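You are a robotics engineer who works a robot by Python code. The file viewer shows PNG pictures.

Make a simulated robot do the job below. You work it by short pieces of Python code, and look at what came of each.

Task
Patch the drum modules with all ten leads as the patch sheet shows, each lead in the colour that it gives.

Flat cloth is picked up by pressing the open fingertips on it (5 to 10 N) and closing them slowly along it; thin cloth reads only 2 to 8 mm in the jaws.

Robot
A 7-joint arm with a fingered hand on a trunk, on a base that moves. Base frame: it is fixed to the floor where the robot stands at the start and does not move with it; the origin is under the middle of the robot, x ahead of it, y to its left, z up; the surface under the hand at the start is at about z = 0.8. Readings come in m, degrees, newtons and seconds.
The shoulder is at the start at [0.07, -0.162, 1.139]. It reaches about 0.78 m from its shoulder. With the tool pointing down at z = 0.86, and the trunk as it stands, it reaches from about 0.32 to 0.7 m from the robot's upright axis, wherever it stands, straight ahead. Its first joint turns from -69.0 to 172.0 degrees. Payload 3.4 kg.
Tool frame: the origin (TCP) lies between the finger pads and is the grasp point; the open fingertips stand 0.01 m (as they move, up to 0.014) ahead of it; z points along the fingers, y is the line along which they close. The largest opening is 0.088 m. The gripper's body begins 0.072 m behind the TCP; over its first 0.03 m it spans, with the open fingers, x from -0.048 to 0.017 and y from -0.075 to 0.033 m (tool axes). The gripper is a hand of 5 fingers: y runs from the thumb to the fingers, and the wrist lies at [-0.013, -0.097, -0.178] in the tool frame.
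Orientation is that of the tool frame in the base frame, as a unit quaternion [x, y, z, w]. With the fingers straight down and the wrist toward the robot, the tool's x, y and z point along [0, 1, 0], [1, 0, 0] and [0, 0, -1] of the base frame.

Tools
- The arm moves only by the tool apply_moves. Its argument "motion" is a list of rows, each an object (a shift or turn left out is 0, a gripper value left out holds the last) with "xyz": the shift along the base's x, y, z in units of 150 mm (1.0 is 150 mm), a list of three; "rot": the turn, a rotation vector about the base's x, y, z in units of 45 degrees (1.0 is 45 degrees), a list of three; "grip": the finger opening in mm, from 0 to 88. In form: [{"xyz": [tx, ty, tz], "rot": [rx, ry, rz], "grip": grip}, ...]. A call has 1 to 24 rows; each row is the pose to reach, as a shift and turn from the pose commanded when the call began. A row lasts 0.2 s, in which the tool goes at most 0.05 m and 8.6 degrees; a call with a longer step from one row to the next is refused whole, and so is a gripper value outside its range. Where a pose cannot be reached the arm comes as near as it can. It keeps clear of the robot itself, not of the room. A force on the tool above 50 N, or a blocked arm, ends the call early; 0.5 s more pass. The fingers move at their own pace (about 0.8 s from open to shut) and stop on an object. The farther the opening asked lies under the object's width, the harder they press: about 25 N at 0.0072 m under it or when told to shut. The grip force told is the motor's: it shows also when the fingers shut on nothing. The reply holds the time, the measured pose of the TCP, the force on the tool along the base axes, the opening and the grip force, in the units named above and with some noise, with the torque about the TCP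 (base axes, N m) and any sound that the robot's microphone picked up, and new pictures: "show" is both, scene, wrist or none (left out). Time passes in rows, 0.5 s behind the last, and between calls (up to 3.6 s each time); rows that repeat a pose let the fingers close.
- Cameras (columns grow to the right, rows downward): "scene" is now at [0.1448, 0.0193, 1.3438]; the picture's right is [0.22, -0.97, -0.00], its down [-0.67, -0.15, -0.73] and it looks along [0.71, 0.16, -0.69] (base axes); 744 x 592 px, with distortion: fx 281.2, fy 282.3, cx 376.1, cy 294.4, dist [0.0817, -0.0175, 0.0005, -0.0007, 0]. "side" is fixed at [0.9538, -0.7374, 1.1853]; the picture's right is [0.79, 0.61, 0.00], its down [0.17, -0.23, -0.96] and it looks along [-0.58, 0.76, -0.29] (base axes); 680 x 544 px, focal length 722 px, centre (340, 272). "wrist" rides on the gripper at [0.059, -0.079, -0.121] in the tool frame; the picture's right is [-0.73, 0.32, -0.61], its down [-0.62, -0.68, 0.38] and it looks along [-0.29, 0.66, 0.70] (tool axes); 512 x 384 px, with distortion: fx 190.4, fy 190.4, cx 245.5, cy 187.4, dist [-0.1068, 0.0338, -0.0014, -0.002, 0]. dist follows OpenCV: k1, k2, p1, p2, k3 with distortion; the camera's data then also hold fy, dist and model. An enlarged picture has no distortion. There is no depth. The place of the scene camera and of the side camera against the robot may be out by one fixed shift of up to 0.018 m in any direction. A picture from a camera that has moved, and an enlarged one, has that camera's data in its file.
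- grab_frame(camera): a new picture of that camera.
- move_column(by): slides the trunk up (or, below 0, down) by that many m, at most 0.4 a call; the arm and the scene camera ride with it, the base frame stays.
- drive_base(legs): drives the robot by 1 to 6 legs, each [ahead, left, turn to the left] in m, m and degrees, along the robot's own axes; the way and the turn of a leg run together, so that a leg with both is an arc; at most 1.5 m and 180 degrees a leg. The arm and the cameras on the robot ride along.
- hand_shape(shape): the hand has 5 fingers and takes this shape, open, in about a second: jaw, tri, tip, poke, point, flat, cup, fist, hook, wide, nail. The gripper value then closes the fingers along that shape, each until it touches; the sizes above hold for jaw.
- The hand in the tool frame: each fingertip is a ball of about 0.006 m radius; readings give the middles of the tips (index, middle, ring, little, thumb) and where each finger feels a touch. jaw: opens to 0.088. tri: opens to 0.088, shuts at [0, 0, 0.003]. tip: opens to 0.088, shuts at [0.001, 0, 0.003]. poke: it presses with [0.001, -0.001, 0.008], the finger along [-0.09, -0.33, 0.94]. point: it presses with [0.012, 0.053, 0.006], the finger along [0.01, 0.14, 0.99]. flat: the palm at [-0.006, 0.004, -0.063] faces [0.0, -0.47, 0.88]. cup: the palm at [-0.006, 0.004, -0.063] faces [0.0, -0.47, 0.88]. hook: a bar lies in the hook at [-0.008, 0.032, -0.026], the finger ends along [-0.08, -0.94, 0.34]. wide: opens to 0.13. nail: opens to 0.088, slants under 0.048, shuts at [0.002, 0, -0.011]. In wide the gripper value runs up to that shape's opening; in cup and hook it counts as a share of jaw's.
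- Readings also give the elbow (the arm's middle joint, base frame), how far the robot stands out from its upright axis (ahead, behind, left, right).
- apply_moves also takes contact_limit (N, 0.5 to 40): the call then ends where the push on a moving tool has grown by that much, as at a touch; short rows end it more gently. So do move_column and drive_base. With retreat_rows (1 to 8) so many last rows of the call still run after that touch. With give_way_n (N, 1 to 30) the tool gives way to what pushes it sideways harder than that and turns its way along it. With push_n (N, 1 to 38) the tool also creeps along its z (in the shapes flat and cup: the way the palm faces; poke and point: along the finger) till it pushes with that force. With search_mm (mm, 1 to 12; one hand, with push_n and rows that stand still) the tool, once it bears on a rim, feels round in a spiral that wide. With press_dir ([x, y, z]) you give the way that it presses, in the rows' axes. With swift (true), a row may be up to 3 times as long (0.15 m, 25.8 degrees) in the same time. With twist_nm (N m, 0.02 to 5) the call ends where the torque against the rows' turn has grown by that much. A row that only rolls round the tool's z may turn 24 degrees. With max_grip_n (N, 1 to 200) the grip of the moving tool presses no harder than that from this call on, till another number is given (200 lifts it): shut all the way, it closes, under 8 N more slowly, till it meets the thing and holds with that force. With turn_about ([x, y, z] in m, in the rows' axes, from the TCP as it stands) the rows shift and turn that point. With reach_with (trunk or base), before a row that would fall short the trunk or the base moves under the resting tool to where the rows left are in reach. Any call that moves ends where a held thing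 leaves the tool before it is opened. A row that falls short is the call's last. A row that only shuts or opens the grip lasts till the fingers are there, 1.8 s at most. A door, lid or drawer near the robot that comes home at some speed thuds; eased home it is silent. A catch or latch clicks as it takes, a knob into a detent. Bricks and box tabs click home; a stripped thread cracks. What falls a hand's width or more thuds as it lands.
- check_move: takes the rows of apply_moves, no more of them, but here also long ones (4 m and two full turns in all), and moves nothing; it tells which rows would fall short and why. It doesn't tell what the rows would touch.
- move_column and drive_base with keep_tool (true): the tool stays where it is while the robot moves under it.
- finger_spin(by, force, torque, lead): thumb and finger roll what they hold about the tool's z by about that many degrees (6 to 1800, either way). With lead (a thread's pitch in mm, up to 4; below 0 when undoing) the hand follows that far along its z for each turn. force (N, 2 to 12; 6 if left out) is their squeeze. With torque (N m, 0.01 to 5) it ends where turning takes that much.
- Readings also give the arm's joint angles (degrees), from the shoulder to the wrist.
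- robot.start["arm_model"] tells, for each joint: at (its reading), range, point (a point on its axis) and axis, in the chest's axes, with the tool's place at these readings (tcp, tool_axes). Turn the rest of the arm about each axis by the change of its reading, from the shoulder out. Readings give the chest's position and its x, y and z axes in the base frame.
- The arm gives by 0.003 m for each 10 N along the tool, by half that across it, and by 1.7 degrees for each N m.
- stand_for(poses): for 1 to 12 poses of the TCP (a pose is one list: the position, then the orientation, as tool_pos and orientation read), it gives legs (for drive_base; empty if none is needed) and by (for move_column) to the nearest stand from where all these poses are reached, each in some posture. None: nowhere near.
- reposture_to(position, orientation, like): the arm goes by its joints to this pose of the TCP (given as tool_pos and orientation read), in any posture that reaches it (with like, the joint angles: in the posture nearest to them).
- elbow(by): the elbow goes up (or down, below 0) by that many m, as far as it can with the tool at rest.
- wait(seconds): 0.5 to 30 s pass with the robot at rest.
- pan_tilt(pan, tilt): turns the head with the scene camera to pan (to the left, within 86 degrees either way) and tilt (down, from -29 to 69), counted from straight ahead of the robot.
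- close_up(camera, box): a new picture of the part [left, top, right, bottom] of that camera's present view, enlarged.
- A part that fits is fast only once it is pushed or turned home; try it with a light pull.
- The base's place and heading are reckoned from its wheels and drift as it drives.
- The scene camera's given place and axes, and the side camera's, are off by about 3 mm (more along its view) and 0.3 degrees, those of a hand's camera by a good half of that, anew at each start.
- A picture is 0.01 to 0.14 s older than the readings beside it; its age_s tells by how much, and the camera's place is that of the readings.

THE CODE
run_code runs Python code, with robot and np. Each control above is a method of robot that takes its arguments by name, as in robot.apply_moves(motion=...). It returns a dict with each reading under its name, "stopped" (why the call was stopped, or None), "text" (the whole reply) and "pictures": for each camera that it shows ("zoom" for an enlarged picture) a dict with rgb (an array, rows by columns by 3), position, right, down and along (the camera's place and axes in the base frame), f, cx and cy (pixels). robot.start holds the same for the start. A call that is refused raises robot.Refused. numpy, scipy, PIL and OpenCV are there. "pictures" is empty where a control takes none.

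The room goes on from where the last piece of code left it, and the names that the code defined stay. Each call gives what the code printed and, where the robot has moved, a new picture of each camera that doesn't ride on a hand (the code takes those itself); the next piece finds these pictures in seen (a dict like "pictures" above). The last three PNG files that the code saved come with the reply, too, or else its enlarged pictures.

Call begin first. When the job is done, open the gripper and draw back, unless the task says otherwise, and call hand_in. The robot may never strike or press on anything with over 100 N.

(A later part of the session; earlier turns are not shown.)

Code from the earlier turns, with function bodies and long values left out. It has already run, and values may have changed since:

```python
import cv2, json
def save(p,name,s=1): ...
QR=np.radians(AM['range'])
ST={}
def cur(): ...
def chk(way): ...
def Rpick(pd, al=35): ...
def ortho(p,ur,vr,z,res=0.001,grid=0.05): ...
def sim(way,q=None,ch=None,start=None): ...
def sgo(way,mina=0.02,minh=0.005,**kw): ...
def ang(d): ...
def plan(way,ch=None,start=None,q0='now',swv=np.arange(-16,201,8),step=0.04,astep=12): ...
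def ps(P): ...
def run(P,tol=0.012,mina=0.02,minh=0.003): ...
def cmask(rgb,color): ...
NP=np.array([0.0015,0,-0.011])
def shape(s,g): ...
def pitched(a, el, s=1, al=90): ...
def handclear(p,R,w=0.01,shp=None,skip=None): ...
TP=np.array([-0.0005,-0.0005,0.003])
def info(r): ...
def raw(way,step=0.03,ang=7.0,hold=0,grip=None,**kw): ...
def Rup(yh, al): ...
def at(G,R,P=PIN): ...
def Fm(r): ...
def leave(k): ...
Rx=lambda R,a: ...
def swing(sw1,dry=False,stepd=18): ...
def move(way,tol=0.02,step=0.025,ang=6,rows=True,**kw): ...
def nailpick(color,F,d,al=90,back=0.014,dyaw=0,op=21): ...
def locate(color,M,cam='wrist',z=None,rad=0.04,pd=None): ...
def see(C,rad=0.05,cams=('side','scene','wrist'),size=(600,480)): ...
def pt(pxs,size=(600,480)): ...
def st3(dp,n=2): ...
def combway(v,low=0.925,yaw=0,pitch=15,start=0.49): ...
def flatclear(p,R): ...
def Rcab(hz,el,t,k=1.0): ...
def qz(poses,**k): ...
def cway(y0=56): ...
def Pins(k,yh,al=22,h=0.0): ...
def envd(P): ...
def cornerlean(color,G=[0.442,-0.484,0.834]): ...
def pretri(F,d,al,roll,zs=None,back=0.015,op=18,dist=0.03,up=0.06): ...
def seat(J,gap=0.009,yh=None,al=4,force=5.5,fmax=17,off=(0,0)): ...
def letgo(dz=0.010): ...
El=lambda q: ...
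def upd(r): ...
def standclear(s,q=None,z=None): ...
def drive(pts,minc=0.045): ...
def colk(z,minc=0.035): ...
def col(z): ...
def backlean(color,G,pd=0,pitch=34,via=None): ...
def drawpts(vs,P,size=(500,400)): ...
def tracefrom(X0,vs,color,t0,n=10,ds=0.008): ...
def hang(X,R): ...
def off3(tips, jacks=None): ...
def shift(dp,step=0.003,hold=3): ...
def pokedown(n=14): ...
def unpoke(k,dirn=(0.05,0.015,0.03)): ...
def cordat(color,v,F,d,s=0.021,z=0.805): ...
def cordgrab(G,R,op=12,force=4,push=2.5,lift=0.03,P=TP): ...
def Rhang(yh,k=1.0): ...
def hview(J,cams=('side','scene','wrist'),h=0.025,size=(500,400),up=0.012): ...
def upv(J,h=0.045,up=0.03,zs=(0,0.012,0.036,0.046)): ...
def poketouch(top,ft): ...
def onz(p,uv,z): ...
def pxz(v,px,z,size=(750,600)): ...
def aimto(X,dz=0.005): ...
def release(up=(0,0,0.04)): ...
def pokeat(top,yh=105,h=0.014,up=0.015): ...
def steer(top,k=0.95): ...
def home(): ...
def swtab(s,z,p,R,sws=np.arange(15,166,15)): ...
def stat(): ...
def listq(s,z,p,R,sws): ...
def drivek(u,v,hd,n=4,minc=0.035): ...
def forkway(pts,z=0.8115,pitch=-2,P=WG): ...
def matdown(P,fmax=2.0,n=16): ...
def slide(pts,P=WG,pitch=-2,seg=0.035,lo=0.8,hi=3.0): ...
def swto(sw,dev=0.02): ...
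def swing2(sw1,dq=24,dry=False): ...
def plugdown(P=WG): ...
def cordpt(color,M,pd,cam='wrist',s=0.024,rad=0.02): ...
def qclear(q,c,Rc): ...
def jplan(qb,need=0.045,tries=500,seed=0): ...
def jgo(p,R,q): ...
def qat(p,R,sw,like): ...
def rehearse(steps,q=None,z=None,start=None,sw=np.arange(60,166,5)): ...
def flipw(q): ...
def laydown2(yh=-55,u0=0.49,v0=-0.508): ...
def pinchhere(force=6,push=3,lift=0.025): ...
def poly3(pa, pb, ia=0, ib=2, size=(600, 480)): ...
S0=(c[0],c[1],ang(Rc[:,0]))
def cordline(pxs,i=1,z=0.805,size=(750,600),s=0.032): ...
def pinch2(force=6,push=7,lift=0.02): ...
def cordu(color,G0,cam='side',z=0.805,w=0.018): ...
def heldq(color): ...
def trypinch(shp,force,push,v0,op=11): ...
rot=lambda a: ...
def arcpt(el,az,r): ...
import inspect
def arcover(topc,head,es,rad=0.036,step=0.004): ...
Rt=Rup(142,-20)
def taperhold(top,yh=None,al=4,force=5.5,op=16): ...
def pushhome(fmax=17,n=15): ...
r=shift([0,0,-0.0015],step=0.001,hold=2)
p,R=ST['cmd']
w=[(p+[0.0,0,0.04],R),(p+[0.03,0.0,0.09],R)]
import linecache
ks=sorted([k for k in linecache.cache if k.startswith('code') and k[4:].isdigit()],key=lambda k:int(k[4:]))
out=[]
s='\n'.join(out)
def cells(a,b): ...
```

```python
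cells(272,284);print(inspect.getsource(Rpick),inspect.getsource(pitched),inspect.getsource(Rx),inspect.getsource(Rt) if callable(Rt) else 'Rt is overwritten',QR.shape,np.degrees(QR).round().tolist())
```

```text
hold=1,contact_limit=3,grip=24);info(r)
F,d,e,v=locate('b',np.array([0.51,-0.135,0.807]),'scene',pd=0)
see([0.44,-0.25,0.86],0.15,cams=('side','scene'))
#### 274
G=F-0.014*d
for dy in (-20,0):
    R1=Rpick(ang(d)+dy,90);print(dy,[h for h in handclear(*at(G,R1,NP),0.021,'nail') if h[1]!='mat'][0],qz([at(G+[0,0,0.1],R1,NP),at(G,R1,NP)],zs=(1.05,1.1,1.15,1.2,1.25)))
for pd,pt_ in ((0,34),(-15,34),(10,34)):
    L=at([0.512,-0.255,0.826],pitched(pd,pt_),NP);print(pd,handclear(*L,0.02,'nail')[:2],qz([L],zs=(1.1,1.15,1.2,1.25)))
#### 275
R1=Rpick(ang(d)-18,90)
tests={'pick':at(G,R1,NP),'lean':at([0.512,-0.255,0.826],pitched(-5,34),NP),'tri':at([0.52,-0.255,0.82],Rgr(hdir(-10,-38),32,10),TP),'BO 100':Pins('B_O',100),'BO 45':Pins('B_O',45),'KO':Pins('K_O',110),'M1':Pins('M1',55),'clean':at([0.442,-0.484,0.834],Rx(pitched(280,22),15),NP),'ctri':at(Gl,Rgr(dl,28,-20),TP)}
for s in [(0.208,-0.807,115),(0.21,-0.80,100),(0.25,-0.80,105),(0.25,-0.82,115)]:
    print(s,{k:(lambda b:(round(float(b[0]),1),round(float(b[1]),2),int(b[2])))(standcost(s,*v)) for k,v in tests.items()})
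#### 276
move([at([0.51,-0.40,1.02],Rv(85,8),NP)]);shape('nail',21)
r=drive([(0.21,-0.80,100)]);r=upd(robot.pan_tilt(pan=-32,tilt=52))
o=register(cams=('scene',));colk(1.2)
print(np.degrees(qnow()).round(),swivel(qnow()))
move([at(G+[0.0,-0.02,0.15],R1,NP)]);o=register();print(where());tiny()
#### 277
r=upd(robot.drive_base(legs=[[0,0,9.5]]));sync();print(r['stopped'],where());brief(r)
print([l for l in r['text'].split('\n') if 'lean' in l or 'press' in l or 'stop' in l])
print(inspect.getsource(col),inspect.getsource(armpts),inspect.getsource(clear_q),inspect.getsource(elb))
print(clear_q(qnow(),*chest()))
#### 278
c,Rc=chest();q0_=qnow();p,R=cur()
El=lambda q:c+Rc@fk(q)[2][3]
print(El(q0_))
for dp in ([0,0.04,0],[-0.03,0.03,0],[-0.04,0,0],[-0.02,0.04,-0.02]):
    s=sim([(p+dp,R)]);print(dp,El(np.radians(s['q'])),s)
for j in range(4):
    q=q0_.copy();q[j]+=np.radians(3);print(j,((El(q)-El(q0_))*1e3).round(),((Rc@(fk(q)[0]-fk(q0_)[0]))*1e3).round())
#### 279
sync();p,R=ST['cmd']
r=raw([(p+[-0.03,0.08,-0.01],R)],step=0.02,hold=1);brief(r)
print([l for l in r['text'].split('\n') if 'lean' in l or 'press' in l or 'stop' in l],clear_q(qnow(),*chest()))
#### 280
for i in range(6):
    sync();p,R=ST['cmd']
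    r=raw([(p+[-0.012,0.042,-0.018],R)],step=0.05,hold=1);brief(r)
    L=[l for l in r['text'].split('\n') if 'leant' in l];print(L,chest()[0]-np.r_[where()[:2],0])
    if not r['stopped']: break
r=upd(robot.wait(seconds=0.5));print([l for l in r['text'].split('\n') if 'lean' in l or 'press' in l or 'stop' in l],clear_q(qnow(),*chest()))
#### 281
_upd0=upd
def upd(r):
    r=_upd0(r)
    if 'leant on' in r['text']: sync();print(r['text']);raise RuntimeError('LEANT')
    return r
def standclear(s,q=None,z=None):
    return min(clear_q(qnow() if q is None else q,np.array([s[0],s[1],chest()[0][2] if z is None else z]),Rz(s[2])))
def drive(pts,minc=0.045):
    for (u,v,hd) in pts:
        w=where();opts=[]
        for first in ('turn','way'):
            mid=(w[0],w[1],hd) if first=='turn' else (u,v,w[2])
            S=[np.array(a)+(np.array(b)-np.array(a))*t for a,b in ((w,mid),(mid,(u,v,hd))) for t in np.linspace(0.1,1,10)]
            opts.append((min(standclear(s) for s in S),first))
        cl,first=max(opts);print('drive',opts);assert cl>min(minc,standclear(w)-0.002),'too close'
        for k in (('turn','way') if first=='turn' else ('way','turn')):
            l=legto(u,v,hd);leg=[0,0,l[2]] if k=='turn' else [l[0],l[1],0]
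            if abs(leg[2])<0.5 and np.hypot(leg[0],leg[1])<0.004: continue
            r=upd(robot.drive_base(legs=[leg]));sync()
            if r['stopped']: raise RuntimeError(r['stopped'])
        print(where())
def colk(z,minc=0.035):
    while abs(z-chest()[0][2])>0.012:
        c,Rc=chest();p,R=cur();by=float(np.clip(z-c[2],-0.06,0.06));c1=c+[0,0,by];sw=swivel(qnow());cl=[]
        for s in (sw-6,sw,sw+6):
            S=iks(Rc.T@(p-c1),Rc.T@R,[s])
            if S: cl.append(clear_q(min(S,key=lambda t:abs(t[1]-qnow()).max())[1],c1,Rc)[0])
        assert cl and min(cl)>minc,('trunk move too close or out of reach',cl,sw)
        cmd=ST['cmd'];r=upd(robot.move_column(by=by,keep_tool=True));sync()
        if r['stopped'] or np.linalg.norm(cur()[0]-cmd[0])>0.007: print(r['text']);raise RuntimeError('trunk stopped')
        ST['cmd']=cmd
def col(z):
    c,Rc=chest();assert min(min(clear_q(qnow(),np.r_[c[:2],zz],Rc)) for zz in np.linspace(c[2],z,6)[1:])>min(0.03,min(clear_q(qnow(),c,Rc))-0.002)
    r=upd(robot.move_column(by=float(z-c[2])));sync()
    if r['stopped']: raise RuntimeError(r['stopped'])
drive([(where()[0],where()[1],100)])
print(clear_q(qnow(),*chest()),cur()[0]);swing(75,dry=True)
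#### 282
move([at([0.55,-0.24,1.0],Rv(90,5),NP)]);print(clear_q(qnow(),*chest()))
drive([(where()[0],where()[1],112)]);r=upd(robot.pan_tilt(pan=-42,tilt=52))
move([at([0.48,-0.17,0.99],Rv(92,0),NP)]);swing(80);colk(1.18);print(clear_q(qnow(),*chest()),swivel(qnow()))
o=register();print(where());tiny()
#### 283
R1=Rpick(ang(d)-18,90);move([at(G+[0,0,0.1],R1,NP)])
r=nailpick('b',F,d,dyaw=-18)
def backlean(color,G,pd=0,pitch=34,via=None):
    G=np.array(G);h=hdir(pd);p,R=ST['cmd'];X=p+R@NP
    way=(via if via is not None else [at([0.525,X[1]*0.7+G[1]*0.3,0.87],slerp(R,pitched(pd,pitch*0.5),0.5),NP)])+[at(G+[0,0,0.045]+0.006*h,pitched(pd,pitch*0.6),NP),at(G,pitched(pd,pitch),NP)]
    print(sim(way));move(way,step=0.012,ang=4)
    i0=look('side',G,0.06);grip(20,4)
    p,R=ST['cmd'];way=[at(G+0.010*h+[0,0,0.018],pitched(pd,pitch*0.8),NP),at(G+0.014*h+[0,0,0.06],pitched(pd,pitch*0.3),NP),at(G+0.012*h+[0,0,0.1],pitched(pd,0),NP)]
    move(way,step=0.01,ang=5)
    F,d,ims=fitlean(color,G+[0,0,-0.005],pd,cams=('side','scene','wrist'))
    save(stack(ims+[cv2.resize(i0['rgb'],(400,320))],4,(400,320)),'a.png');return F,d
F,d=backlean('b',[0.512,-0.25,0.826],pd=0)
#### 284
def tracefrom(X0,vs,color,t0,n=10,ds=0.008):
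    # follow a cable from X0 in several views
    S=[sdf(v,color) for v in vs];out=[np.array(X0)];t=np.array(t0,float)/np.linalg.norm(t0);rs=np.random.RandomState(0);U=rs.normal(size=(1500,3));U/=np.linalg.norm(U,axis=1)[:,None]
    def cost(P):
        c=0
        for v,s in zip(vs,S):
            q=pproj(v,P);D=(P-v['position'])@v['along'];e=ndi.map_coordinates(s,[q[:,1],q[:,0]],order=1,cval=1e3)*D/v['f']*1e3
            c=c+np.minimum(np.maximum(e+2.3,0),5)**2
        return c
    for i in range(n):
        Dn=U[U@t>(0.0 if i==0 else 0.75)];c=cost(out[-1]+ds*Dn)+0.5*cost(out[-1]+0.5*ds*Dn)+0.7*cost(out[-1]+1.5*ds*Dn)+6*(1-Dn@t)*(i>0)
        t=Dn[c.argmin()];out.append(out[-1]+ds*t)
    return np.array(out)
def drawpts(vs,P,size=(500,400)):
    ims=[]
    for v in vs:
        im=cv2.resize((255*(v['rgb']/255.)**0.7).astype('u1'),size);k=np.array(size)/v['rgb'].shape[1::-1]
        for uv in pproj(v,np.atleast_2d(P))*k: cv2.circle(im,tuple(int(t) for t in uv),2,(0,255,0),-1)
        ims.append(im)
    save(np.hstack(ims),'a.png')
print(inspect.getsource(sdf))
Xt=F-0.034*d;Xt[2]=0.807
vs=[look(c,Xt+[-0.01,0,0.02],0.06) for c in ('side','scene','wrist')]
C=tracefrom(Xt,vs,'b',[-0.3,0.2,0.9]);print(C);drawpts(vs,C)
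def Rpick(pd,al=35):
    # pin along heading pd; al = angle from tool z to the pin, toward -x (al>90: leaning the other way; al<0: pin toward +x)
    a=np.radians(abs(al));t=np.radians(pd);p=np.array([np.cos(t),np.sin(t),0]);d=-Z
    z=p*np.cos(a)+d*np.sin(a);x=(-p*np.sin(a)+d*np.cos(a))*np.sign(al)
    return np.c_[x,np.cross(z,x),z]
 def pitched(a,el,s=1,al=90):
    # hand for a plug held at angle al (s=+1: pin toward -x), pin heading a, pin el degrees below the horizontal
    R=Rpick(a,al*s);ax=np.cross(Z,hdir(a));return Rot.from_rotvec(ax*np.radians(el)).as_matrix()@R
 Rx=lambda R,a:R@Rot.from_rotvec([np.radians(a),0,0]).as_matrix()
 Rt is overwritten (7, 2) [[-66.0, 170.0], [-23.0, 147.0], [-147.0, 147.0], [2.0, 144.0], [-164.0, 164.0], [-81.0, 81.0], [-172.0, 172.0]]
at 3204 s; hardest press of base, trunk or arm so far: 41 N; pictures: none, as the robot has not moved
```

```python
import re
for k in ks:
    src=''.join(linecache.cache[k][2])
    for m in re.finditer(r'^(def Rt\(.*(?:\n    .*)*|Rt=lambda.*)',src,re.M): last=(k,m.group(1))
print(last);exec(last[1])
for k in ks:
    src=''.join(linecache.cache[k][2]);m=re.search(r'^(def nailpick\(.*(?:\n    .*)*)',src,re.M)
    if m: np_=m.group(1)
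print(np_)
print('sw      ',' '.join('%6d'%s for s in np.arange(15,166,15)))
for nm,(p_,R_) in {'nailpick':at([0.597,-0.33,0.807],Rup(3,0),NP),'naillay':at([0.53,-0.49,0.807],Rup(10,0),NP),'pinch120':at([0.52,-0.47,0.811],Rup(120,0),TP),'pinch140':at([0.52,-0.47,0.811],Rup(140,0),TP)}.items():
    print(nm)
    for z in (1.28,1.36,1.44): print('  ',z,swtab(S0,z,p_,R_))
listq(S0,1.40,*at([0.52,-0.47,0.811],Rup(125,0),TP),[90,110,130,145])
```

```text
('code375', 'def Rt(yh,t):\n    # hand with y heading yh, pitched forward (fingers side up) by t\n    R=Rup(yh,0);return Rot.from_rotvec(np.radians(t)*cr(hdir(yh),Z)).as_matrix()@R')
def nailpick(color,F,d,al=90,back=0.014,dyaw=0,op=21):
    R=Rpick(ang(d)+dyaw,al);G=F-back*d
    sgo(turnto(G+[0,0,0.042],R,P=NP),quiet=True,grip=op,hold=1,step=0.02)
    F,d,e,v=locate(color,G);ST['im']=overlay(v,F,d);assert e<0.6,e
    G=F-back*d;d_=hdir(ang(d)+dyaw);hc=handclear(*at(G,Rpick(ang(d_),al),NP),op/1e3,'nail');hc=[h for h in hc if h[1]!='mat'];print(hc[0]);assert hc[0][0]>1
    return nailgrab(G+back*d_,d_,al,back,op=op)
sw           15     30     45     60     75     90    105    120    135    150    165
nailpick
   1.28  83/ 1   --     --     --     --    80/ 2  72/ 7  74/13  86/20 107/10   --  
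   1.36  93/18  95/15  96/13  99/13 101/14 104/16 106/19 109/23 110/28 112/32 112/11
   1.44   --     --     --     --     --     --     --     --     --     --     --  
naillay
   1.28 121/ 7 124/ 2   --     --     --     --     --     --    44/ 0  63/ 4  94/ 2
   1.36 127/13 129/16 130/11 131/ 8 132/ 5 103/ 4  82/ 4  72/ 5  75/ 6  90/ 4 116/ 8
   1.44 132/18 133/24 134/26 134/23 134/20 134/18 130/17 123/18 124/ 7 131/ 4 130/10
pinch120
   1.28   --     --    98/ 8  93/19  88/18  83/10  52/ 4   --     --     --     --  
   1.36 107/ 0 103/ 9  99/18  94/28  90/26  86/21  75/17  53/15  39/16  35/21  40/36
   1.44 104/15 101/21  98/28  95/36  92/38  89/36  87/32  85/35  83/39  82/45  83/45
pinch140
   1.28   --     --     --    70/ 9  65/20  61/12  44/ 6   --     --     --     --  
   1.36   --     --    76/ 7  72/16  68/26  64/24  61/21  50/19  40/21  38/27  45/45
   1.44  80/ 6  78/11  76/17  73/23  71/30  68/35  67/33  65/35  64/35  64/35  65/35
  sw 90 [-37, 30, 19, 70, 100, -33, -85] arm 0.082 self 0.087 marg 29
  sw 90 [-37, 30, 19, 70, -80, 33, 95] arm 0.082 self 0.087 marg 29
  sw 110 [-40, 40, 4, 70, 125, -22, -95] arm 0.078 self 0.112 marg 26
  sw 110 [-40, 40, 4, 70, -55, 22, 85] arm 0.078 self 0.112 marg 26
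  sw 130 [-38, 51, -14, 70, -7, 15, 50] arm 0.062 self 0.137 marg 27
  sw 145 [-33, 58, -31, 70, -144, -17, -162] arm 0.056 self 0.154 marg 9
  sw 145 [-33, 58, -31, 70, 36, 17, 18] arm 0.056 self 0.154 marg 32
at 3204 s; hardest press of base, trunk or arm so far: 41 N; pictures: none, as the robot has not moved
```

```python
col(1.31);stat()
way=[at([0.47,-0.20,1.02],Rup(85,0),NP),at([0.56,-0.28,0.99],Rup(35,0),NP),at([0.595,-0.32,0.95],Rup(5,0),NP)]
print(sim(way),chk(way)[:60]);move(way,step=0.02,ang=5);stat()
colk(1.36);shape('nail',21);stat()
F,d,e,v=locate('y',np.array([0.597,-0.33,0.807]),'side',pd=270)
print(F,d);print(sim([at(F-0.014*d+[0,0,0.04],Rpick(ang(d),90),NP),at(F-0.014*d,Rpick(ang(d),90),NP)]))
see([0.595,-0.32,0.81],0.07)
```

```text
z 1.309 sw 103 clear [0.093 0.103] [83, 76, -100, 81, 88, -36, 10] [ 0.397 -0.14   1.039]
{'q': array([  72.,   89., -114.,   99.,   50.,  -74.,  138.]), 'arm': 0.039, 'hand': 0.065, 'marg': 7, 'err': 0.0, 'jump': 15, 'sw': 122} every row is in reach
fingertips at the last pose, as now be
t=3210 tcp [ 0.5926 -0.3219  0.9364] F [-0.1  0.3  0.1] w 0.0156 g 0.1 elb [ 0.593 -0.516  1.288] q [66, 89, -107, 100, 49, -75, 140] 
z 1.309 sw 122 clear [0.049 0.068] [66, 89, -107, 100, 49, -75, 140] [ 0.593 -0.322  0.936]
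z 1.360 sw 131 clear [0.068 0.068] [65, 82, -116, 92, 49, -67, 146] [ 0.593 -0.322  0.937]
plug mid [ 0.5989 -0.3204  0.807 ] ang -91.5 err 0.31
[ 0.5986 -0.3324  0.807 ] [-0.0254 -0.9997  0.    ]
{'q': array([  43.,   54., -118.,   50.,   67.,  -45.,  146.]), 'arm': 0.074, 'hand': 0.037, 'marg': 18, 'err': 0.0, 'jump': 8, 'sw': 152}
at 3215 s; hardest press of base, trunk or arm so far: 41 N; pictures: scene, side, a.png
```

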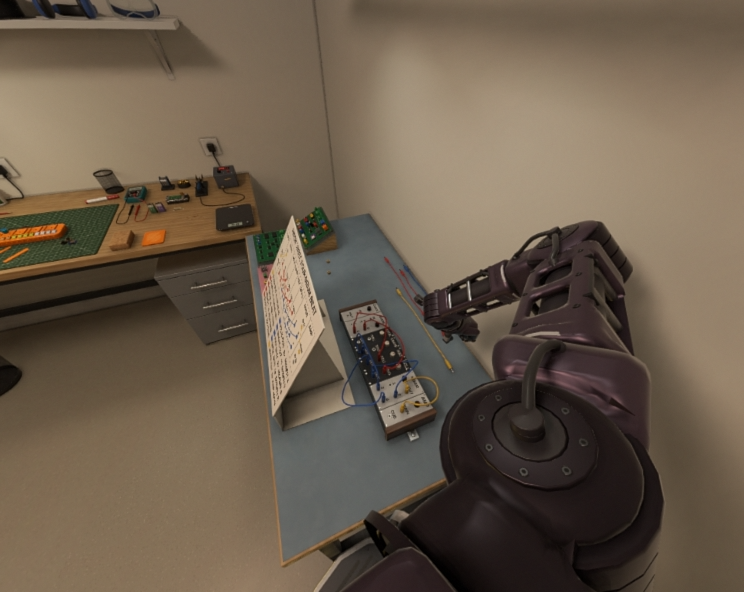

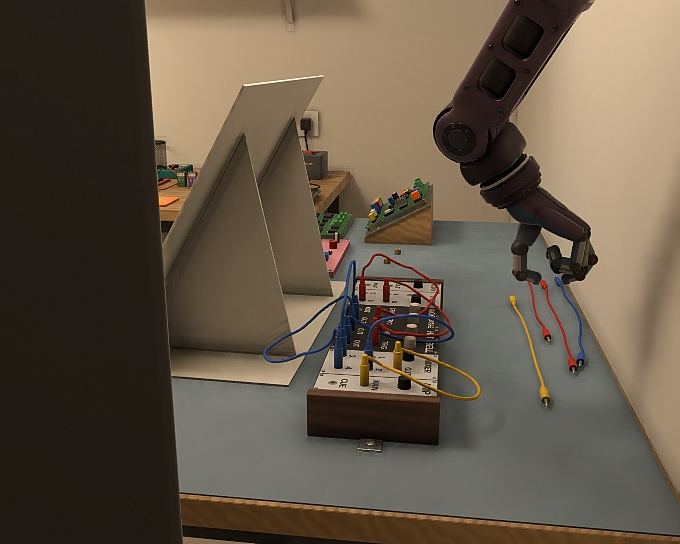

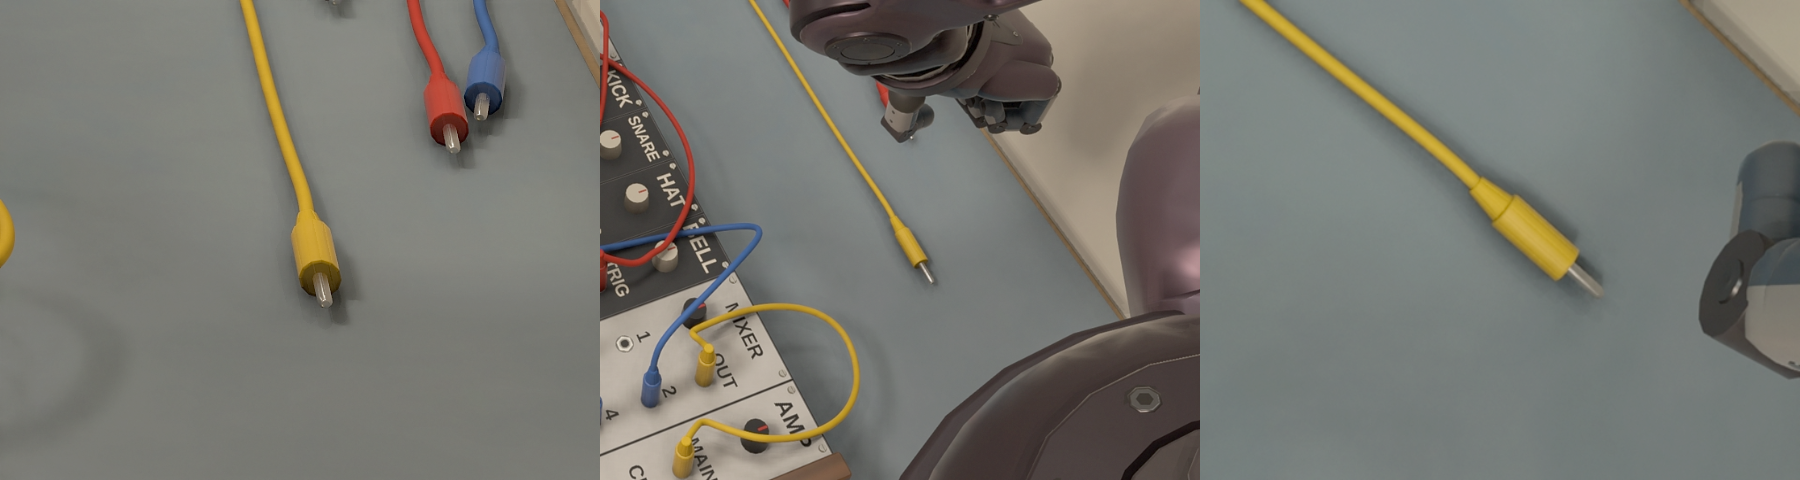

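```python
r=nailpick('y',F,d);stat()
dragA=[at([0.597,-0.37,0.835],Rup(5,0),NP)]
dragB=[at([0.59,-0.45,0.835],Rup(12,0),NP),at([0.565,-0.497,0.83],Rup(22,0),NP),at([0.538,-0.513,0.822],Rup(28,0),NP)]
rehearse([dragA,1.40,[at([0.594,-0.41,0.835],Rup(8,0),NP)],1.44,dragB,[at([0.538,-0.513,0.807],Rup(28,0),NP)],[at([0.54,-0.50,0.90],Rup(30,0),NP),at([0.541,-0.486,0.89],Rup(130,0),TP)],[at([0.541,-0.486,0.811],Rup(130,0),TP)]],sw=np.arange(30,166,5))
```

```text
plug mid [ 0.598  -0.3239  0.807 ] ang -91.0 err 0.47
(51.7, 'wall', [4, 41, -25])
touch [ 0.5975 -0.3232  0.8105] True
w 0.0052 g 5.3 F [-0.1  0.8  0. ] tips [[4.7, 7.3, -10.8], [2.3, -10.1, -11.9]] touch [[3.8, 3.0, -11.7], [2.2, -6.6, -11.2]]  
z 1.359 sw 148 clear [0.1   0.063] [48, 61, -118, 62, 60, -50, 151] [ 0.596 -0.325  0.821]
  sim {'q': array([  47.,   67., -121.,   77.,   45.,  -50.,  162.]), 'arm': 0.1, 'hand': 0.063, 'marg': 10, 'err': 0.0, 'jump': 7, 'sw': 153} 
  plan {'ok': True, 'cost': 0.7, 'arm': 0.097, 'hand': 0.063, 'self': 0.181, 'marg': 15, 'jump': 10, 'q0': array([  41.,   65., -109.,   70.,   50.,  -52.,  154.]), 'q1': array([  35.,   69., -103.,   77.,   42.,  -54.,  157.])}
trunk 1.4 [  36.   60. -111.   64.   46.  -47.  159.] sw 153
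  sim {'q': array([  32.,   63., -112.,   74.,   35.,  -49.,  169.]), 'arm': 0.102, 'hand': 0.064, 'marg': 3, 'err': 0.0, 'jump': 5, 'sw': 158} 
  plan {'ok': True, 'cost': 1.1, 'arm': 0.101, 'hand': 0.064, 'self': 0.176, 'marg': 9, 'jump': 9, 'q0': array([  28.,   63., -102.,   69.,   39.,  -50.,  161.]), 'q1': array([ 23.,  64., -96.,  74.,  33., -52., 163.])}
trunk 1.44 [ 19.  56. -94.  59.  34. -47. 160.] sw 150
  sim {'q': array([  0.,  55., -84.,  78.,   0., -60., 172.]), 'arm': 0.1, 'hand': 0.052, 'marg': 0, 'err': 0.0, 'jump': 9, 'sw': 165} 
  plan {'ok': True, 'cost': 1.9, 'arm': 0.089, 'hand': 0.052, 'self': 0.137, 'marg': 16, 'jump': 22, 'q0': array([  5.,  56., -72.,  64.,  23., -51., 156.]), 'q1': array([-21.,  49., -47.,  78.,  -8., -59., 152.])}
  sim {'q': array([-19.,  46., -47.,  72., -10., -56., 152.]), 'arm': 0.107, 'hand': 0.037, 'marg': 20, 'err': 0.0, 'jump': 5, 'sw': 139} 
  plan {'ok': True, 'cost': 0.1, 'arm': 0.108, 'hand': 0.037, 'self': 0.127, 'marg': 23, 'jump': 5, 'q0': array([-21.,  44., -43.,  72., -11., -56., 149.]), 'q1': array([-21.,  44., -43.,  72., -11., -56., 149.])}
  sim {'q': array([  25.,   72., -128.,   78.,  -90.,  -48.,  172.]), 'arm': 0.039, 'hand': 0.06, 'marg': 0, 'err': 0.0057, 'jump': 55, 'sw': -162} 
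  plan {'ok': True, 'cost': 5.8, 'arm': 0.051, 'hand': 0.04, 'self': 0.102, 'marg': 11, 'jump': 15, 'q0': array([-29.,  47., -33.,  83., -11., -60., 143.]), 'q1': array([-50.,  43.,  11.,  78., -54.,  26.,  83.])}
  sim {'q': array([-29.,  34.,   9.,  48., -55.,  38.,  66.]), 'arm': 0.04, 'hand': 0.045, 'marg': 23, 'err': 0.0, 'jump': 12, 'sw': 100} 
  plan {'ok': True, 'cost': 1.2, 'arm': 0.055, 'hand': 0.04, 'self': 0.1, 'marg': 26, 'jump': 17, 'q0': array([-40.,  37.,  12.,  65., -59.,  33.,  78.]), 'q1': array([-28.,  32.,  13.,  48., -61.,  40.,  68.])}
at 3224 s; hardest press of base, trunk or arm so far: 41 N; pictures: scene, side, 4574_zoom.png
```

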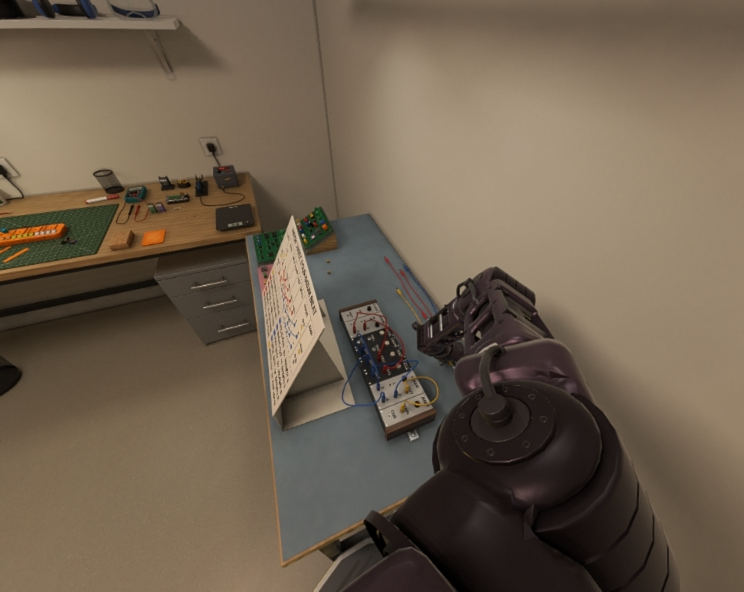

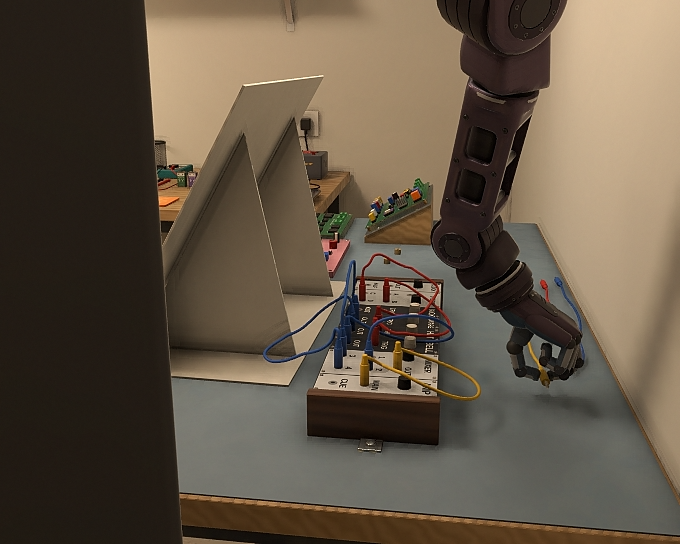

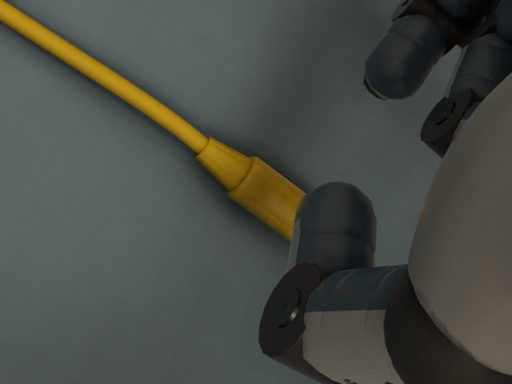

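```python
SWV=np.arange(30,166,5)
def mv(way,step=0.01,ang=4,tol=0.012,mina=0.02,swv=SWV,marg=8,**kw):
    s=sim(way)
    if s['err']<0.001 and s['marg']>=marg and s['jump']<30 and s['arm']>max(mina,0.03) and s['hand']>0.004 and chk(way).startswith('every row'):
        return sgo(way,step=step,ang=ang,minh=0.003,quiet=True,mina=mina,**kw)
    P=plan(way,swv=swv)
    if not P['ok'] or P['jump']>50 or P['marg']<5: raise RuntimeError('no plan %s | sim %s'%(ps(P),s))
    print('planner');return run(P,tol=tol,mina=mina)
mv([at([0.597,-0.37,0.835],Rup(10,0),NP)]);colk(1.40)
mv([at([0.594,-0.41,0.835],Rup(18,0),NP)]);colk(1.44);stat();info(ST['r'])
mv([at([0.597,-0.455,0.835],Rup(28,0),NP),at([0.578,-0.495,0.83],Rup(40,0),NP),at([0.544,-0.511,0.823],Rup(45,0),NP)],marg=12);stat();info(ST['r'])
def naildown(up=0.05):
    p,R=ST['cmd'];G=p+R@NP;r=raw([at([G[0],G[1],G[2]-0.03],R,NP)],step=0.0015,contact_limit=1.5);print('down',(cur()[0]+R@NP).round(4))
    p,R=ST['cmd'];r=raw([(p+[0,0,0.0007],R)],grip=22,hold=3)
    p,R=ST['cmd'];r=raw([(p+[0,0,up],R)],step=0.012,hold=1)
naildown(0.07);stat()
see([0.55,-0.48,0.81],0.07)
```

```text
Traceback (most recent call last):
  File "code610", line 10, in <module>
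    mv([at([0.594,-0.41,0.835],Rup(18,0),NP)]);colk(1.44);stat();info(ST['r'])
    ~~^^^^^^^^^^^^^^^^^^^^^^^^^^^^^^^^^^^^^^^^
  File "code610", line 7, in mv
    if not P['ok'] or P['jump']>50 or P['marg']<5: raise RuntimeError('no plan %s | sim %s'%(ps(P),s))
                                                   ^^^^^^^^^^^^^^^^^^^^^^^^^^^^^^^^^^^^^^^^^^^^^^^^^^^
RuntimeError: no plan {'ok': True, 'cost': 1.2, 'arm': 0.105, 'hand': 0.063, 'self': 0.179, 'marg': 4, 'jump': 16, 'q0': array([  29.,   65., -109.,   75.,   25.,  -48.,  168.]), 'q1': array([  29.,   65., -109.,   75.,   25.,  -48.,  168.])} | sim {'q': array([  32.,   64., -115.,   75.,   25.,  -47.,  170.]), 'arm': 0.102, 'hand': 0.063, 'marg': 2, 'err': 0.0, 'jump': 8, 'sw': 163}
at 3227 s; hardest press of base, trunk or arm so far: 41 N; pictures: scene, side
```

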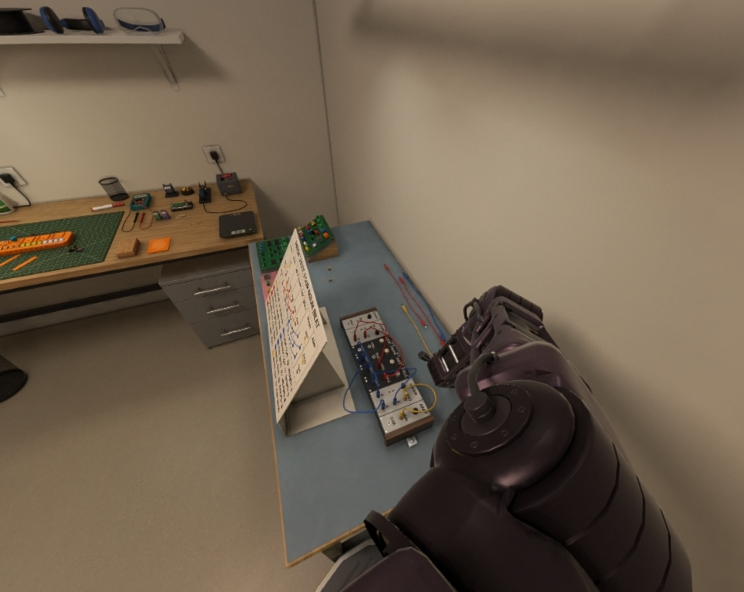

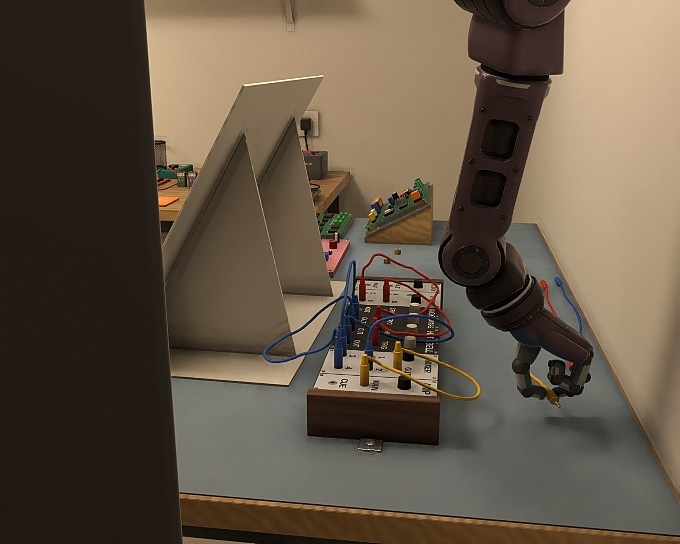

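```python
stat(); swing(122); stat()
mv([at([0.594,-0.41,0.835],Rup(18,0),NP)]);colk(1.44);stat();info(ST['r'])
mv([at([0.597,-0.455,0.835],Rup(28,0),NP),at([0.578,-0.495,0.83],Rup(40,0),NP),at([0.544,-0.511,0.823],Rup(45,0),NP)],marg=10);stat();info(ST['r'])
def naildown(up=0.05):
    p,R=ST['cmd'];G=p+R@NP;r=raw([at([G[0],G[1],G[2]-0.03],R,NP)],step=0.0015,contact_limit=1.5);print('down',(cur()[0]+R@NP).round(4))
    p,R=ST['cmd'];r=raw([(p+[0,0,0.0007],R)],grip=22,hold=3)
    p,R=ST['cmd'];r=raw([(p+[0,0,up],R)],step=0.012,hold=1)
naildown(0.07);stat()
see([0.55,-0.48,0.81],0.07)
```

```text
z 1.400 sw 157 clear [0.101 0.064] [37, 60, -115, 66, 41, -45, 162] [ 0.596 -0.372  0.822]
t=3230 tcp [ 0.5972 -0.3706  0.8242] F [0.1 0.4 1.6] w 0.0052 g 4.8 elb [ 0.544 -0.537  1.222] q [3, 59, -55, 66, 27, -56, 140] 
z 1.401 sw 122 clear [0.098 0.062] [3, 59, -55, 66, 27, -56, 140] [ 0.597 -0.371  0.824]
z 1.439 sw 131 clear [0.104 0.063] [-2, 55, -58, 62, 16, -49, 145] [ 0.595 -0.412  0.823]
w 0.0052 g 5.4 F [-0.1 -0.8  0.4] tips [[4.7, 7.3, -10.8], [2.3, -10.1, -11.9]] touch [[4.4, 2.7, -10.7], [2.7, -7.2, -11.3]]  
z 1.439 sw 160 clear [0.085 0.054] [-19, 53, -58, 77, -20, -53, 156] [ 0.545 -0.513  0.812]
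w 0.0037 g 4.4 F [-0.1  0.3 -0.1] tips [[3.3, 7.3, -10.5], [3.3, -11.8, -11.9]] touch [[3.6, 2.8, -9.1], [2.6, -7.2, -9.7]]  
down [ 0.5452 -0.511   0.8098]
z 1.439 sw 163 clear [0.055 0.105] [-25, 63, -55, 94, -16, -60, 155] [ 0.546 -0.511  0.869]
at 3243 s; hardest press of base, trunk or arm so far: 41 N; pictures: scene, side, a.png
```

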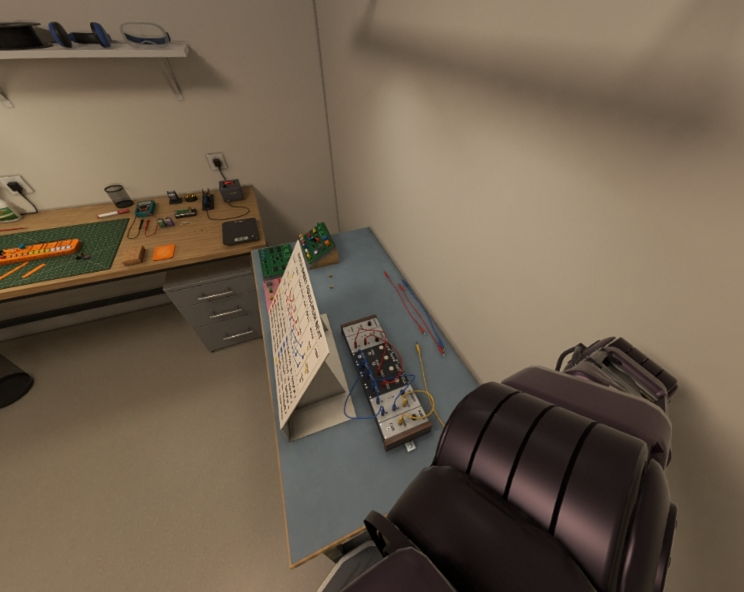

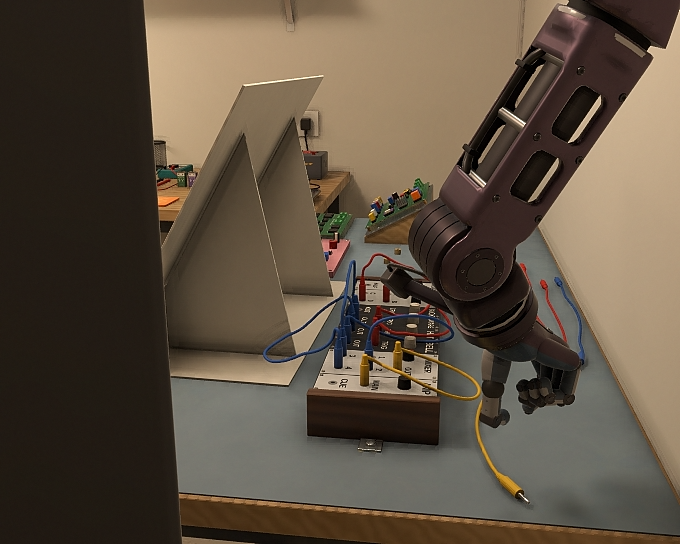

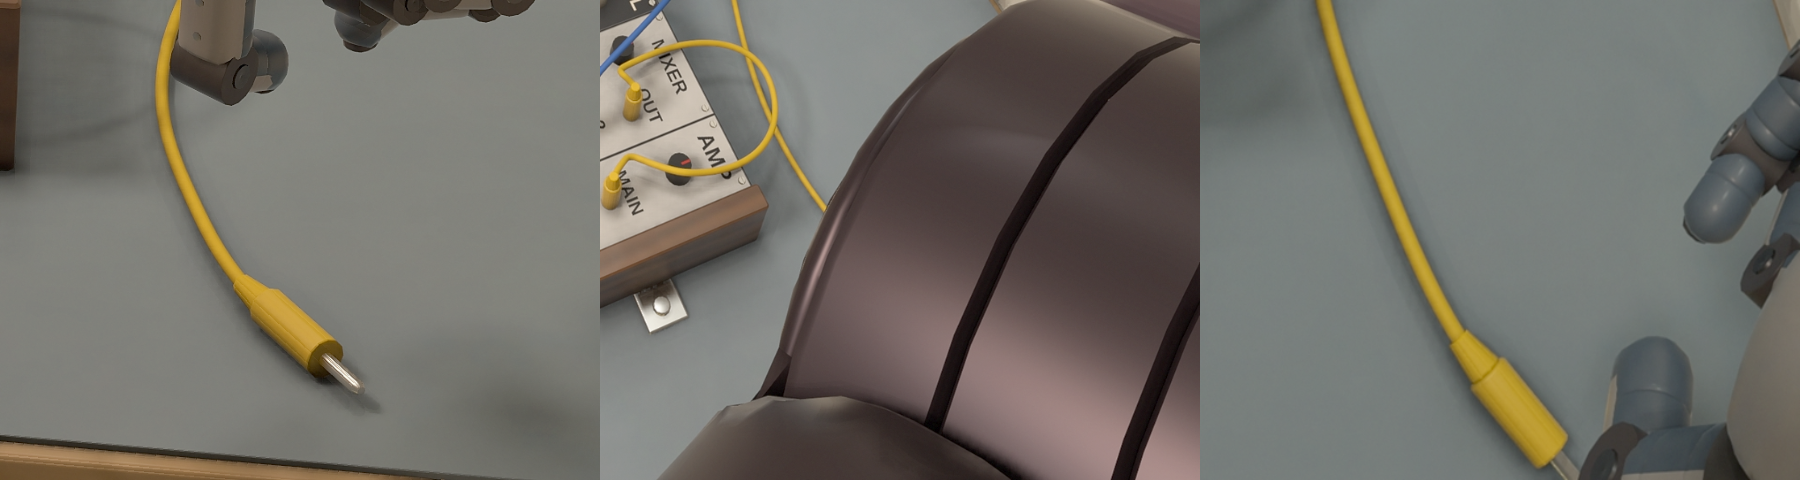

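```python
def cordnear(color,M,pd,cam='wrist',ss=(0.006,0.014,0.022,0.030),z=0.8055):
    # plug near M with its pin toward pd: returns the top of the taper and cable points at the distances ss from it
    F,d,e,v=locate(color,np.array([M[0],M[1],0.807]),cam,pd=pd);Tq=F-0.034*d;res=0.0004;rad=0.045
    O=ortho(v,(Tq[0]-rad,Tq[0]+rad),(Tq[1]-rad,Tq[1]+rad),z,res,0);m=cmask(O,color);ys,xs=np.nonzero(m);X=np.c_[Tq[0]+rad-ys*res,Tq[1]+rad-xs*res]
    rel=X-Tq[:2];al=rel@d[:2];pe=abs(rel@[-d[1],d[0]]);X=X[~((al>0.001)&(pe<0.0075))];rel=X-Tq[:2];rr=np.linalg.norm(rel,axis=1);out=[];last=None
    for s in ss:
        k=abs(rr-s)<0.0012;Y=X[k]
        if last is not None and len(Y): Y=Y[np.linalg.norm(Y-last,axis=1)<0.0125]
        if len(Y)<4: break
        c_=np.median(Y,0);Y=Y[np.linalg.norm(Y-c_,axis=1)<0.004];last=Y.mean(0) if len(Y) else c_;out.append(last)
    im=O.copy()
    for q in [Tq[:2]]+out: cv2.circle(im,(int((Tq[1]+rad-q[1])/res),int((Tq[0]+rad-q[0])/res)),2,(0,255,0),-1)
    ST['im']=im;return Tq,d,np.array(out),e
Tq,d,Cn,e=cordnear('y',(0.545,-0.51),310);print(Tq,Cn,[round(ang(np.r_[b-a,0])) for a,b in zip(Cn[:-1],Cn[1:])]);save(cv2.resize(ST['im'],(450,450)),'a.png')
for yh in (170,185,200):
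    p_,R_=at([*Cn[1],0.811],Rup(yh,0),TP);print(yh,handclear(p_,R_,0.012,'tri')[1:])
    for z in (1.36,1.40,1.44): print('  ',z,swtab(S0,z,p_,R_))
listq(S0,1.44,*at([*Cn[1],0.811],Rup(190,0),TP),[75,90,110,130,145])
```

```text
plug mid [ 0.544  -0.5192  0.807 ] ang -59.7 err 0.21
[ 0.5329 -0.5002  0.807 ] [[ 0.5318 -0.4944]
 [ 0.5293 -0.4867]
 [ 0.5272 -0.479 ]
 [ 0.5254 -0.4712]] [108, 105, 103]
170 [(25.9, 'cheek', [-26, 22, -40]), (29.4, 'case', [-26, 21, -34])]
   1.36   --     --     --     --    45/ 8  42/17  39/26  37/27  37/29  37/38  38/42
   1.4   --     --     --    49/ 4  46/11  44/18  42/25  41/30  40/35  40/37  41/37
   1.44   --    52/ 2  51/ 5  50/ 9  49/13  48/15  47/15  46/15  46/15  46/15  46/15
185 [(23.0, 'cheek', [-26, 22, -40]), (26.2, 'case', [-26, 21, -34])]
   1.36   --     --     --     --    46/ 2  43/10  41/18  40/26  39/32  39/36  41/37
   1.4   --     --     --     --    48/ 5  46/11  44/18  43/23  43/28  43/31  44/31
   1.44   --     --     --     --     --     --     --     --     --     --     --  
200 [(18.0, 'cheek', [-38, 13, -42]), (21.8, 'case', [-38, 12, -36])]
   1.36   --     --     --     --     --    51/ 4  49/12  48/20  48/26  48/31  50/33
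   1.4   --     --     --     --    56/ 0  54/ 6  53/12  52/18  51/22  52/26  53/27
   1.44   --     --     --     --     --     --     --     --     --     --     --
at 3243 s; hardest press of base, trunk or arm so far: 41 N; pictures: a.png
```

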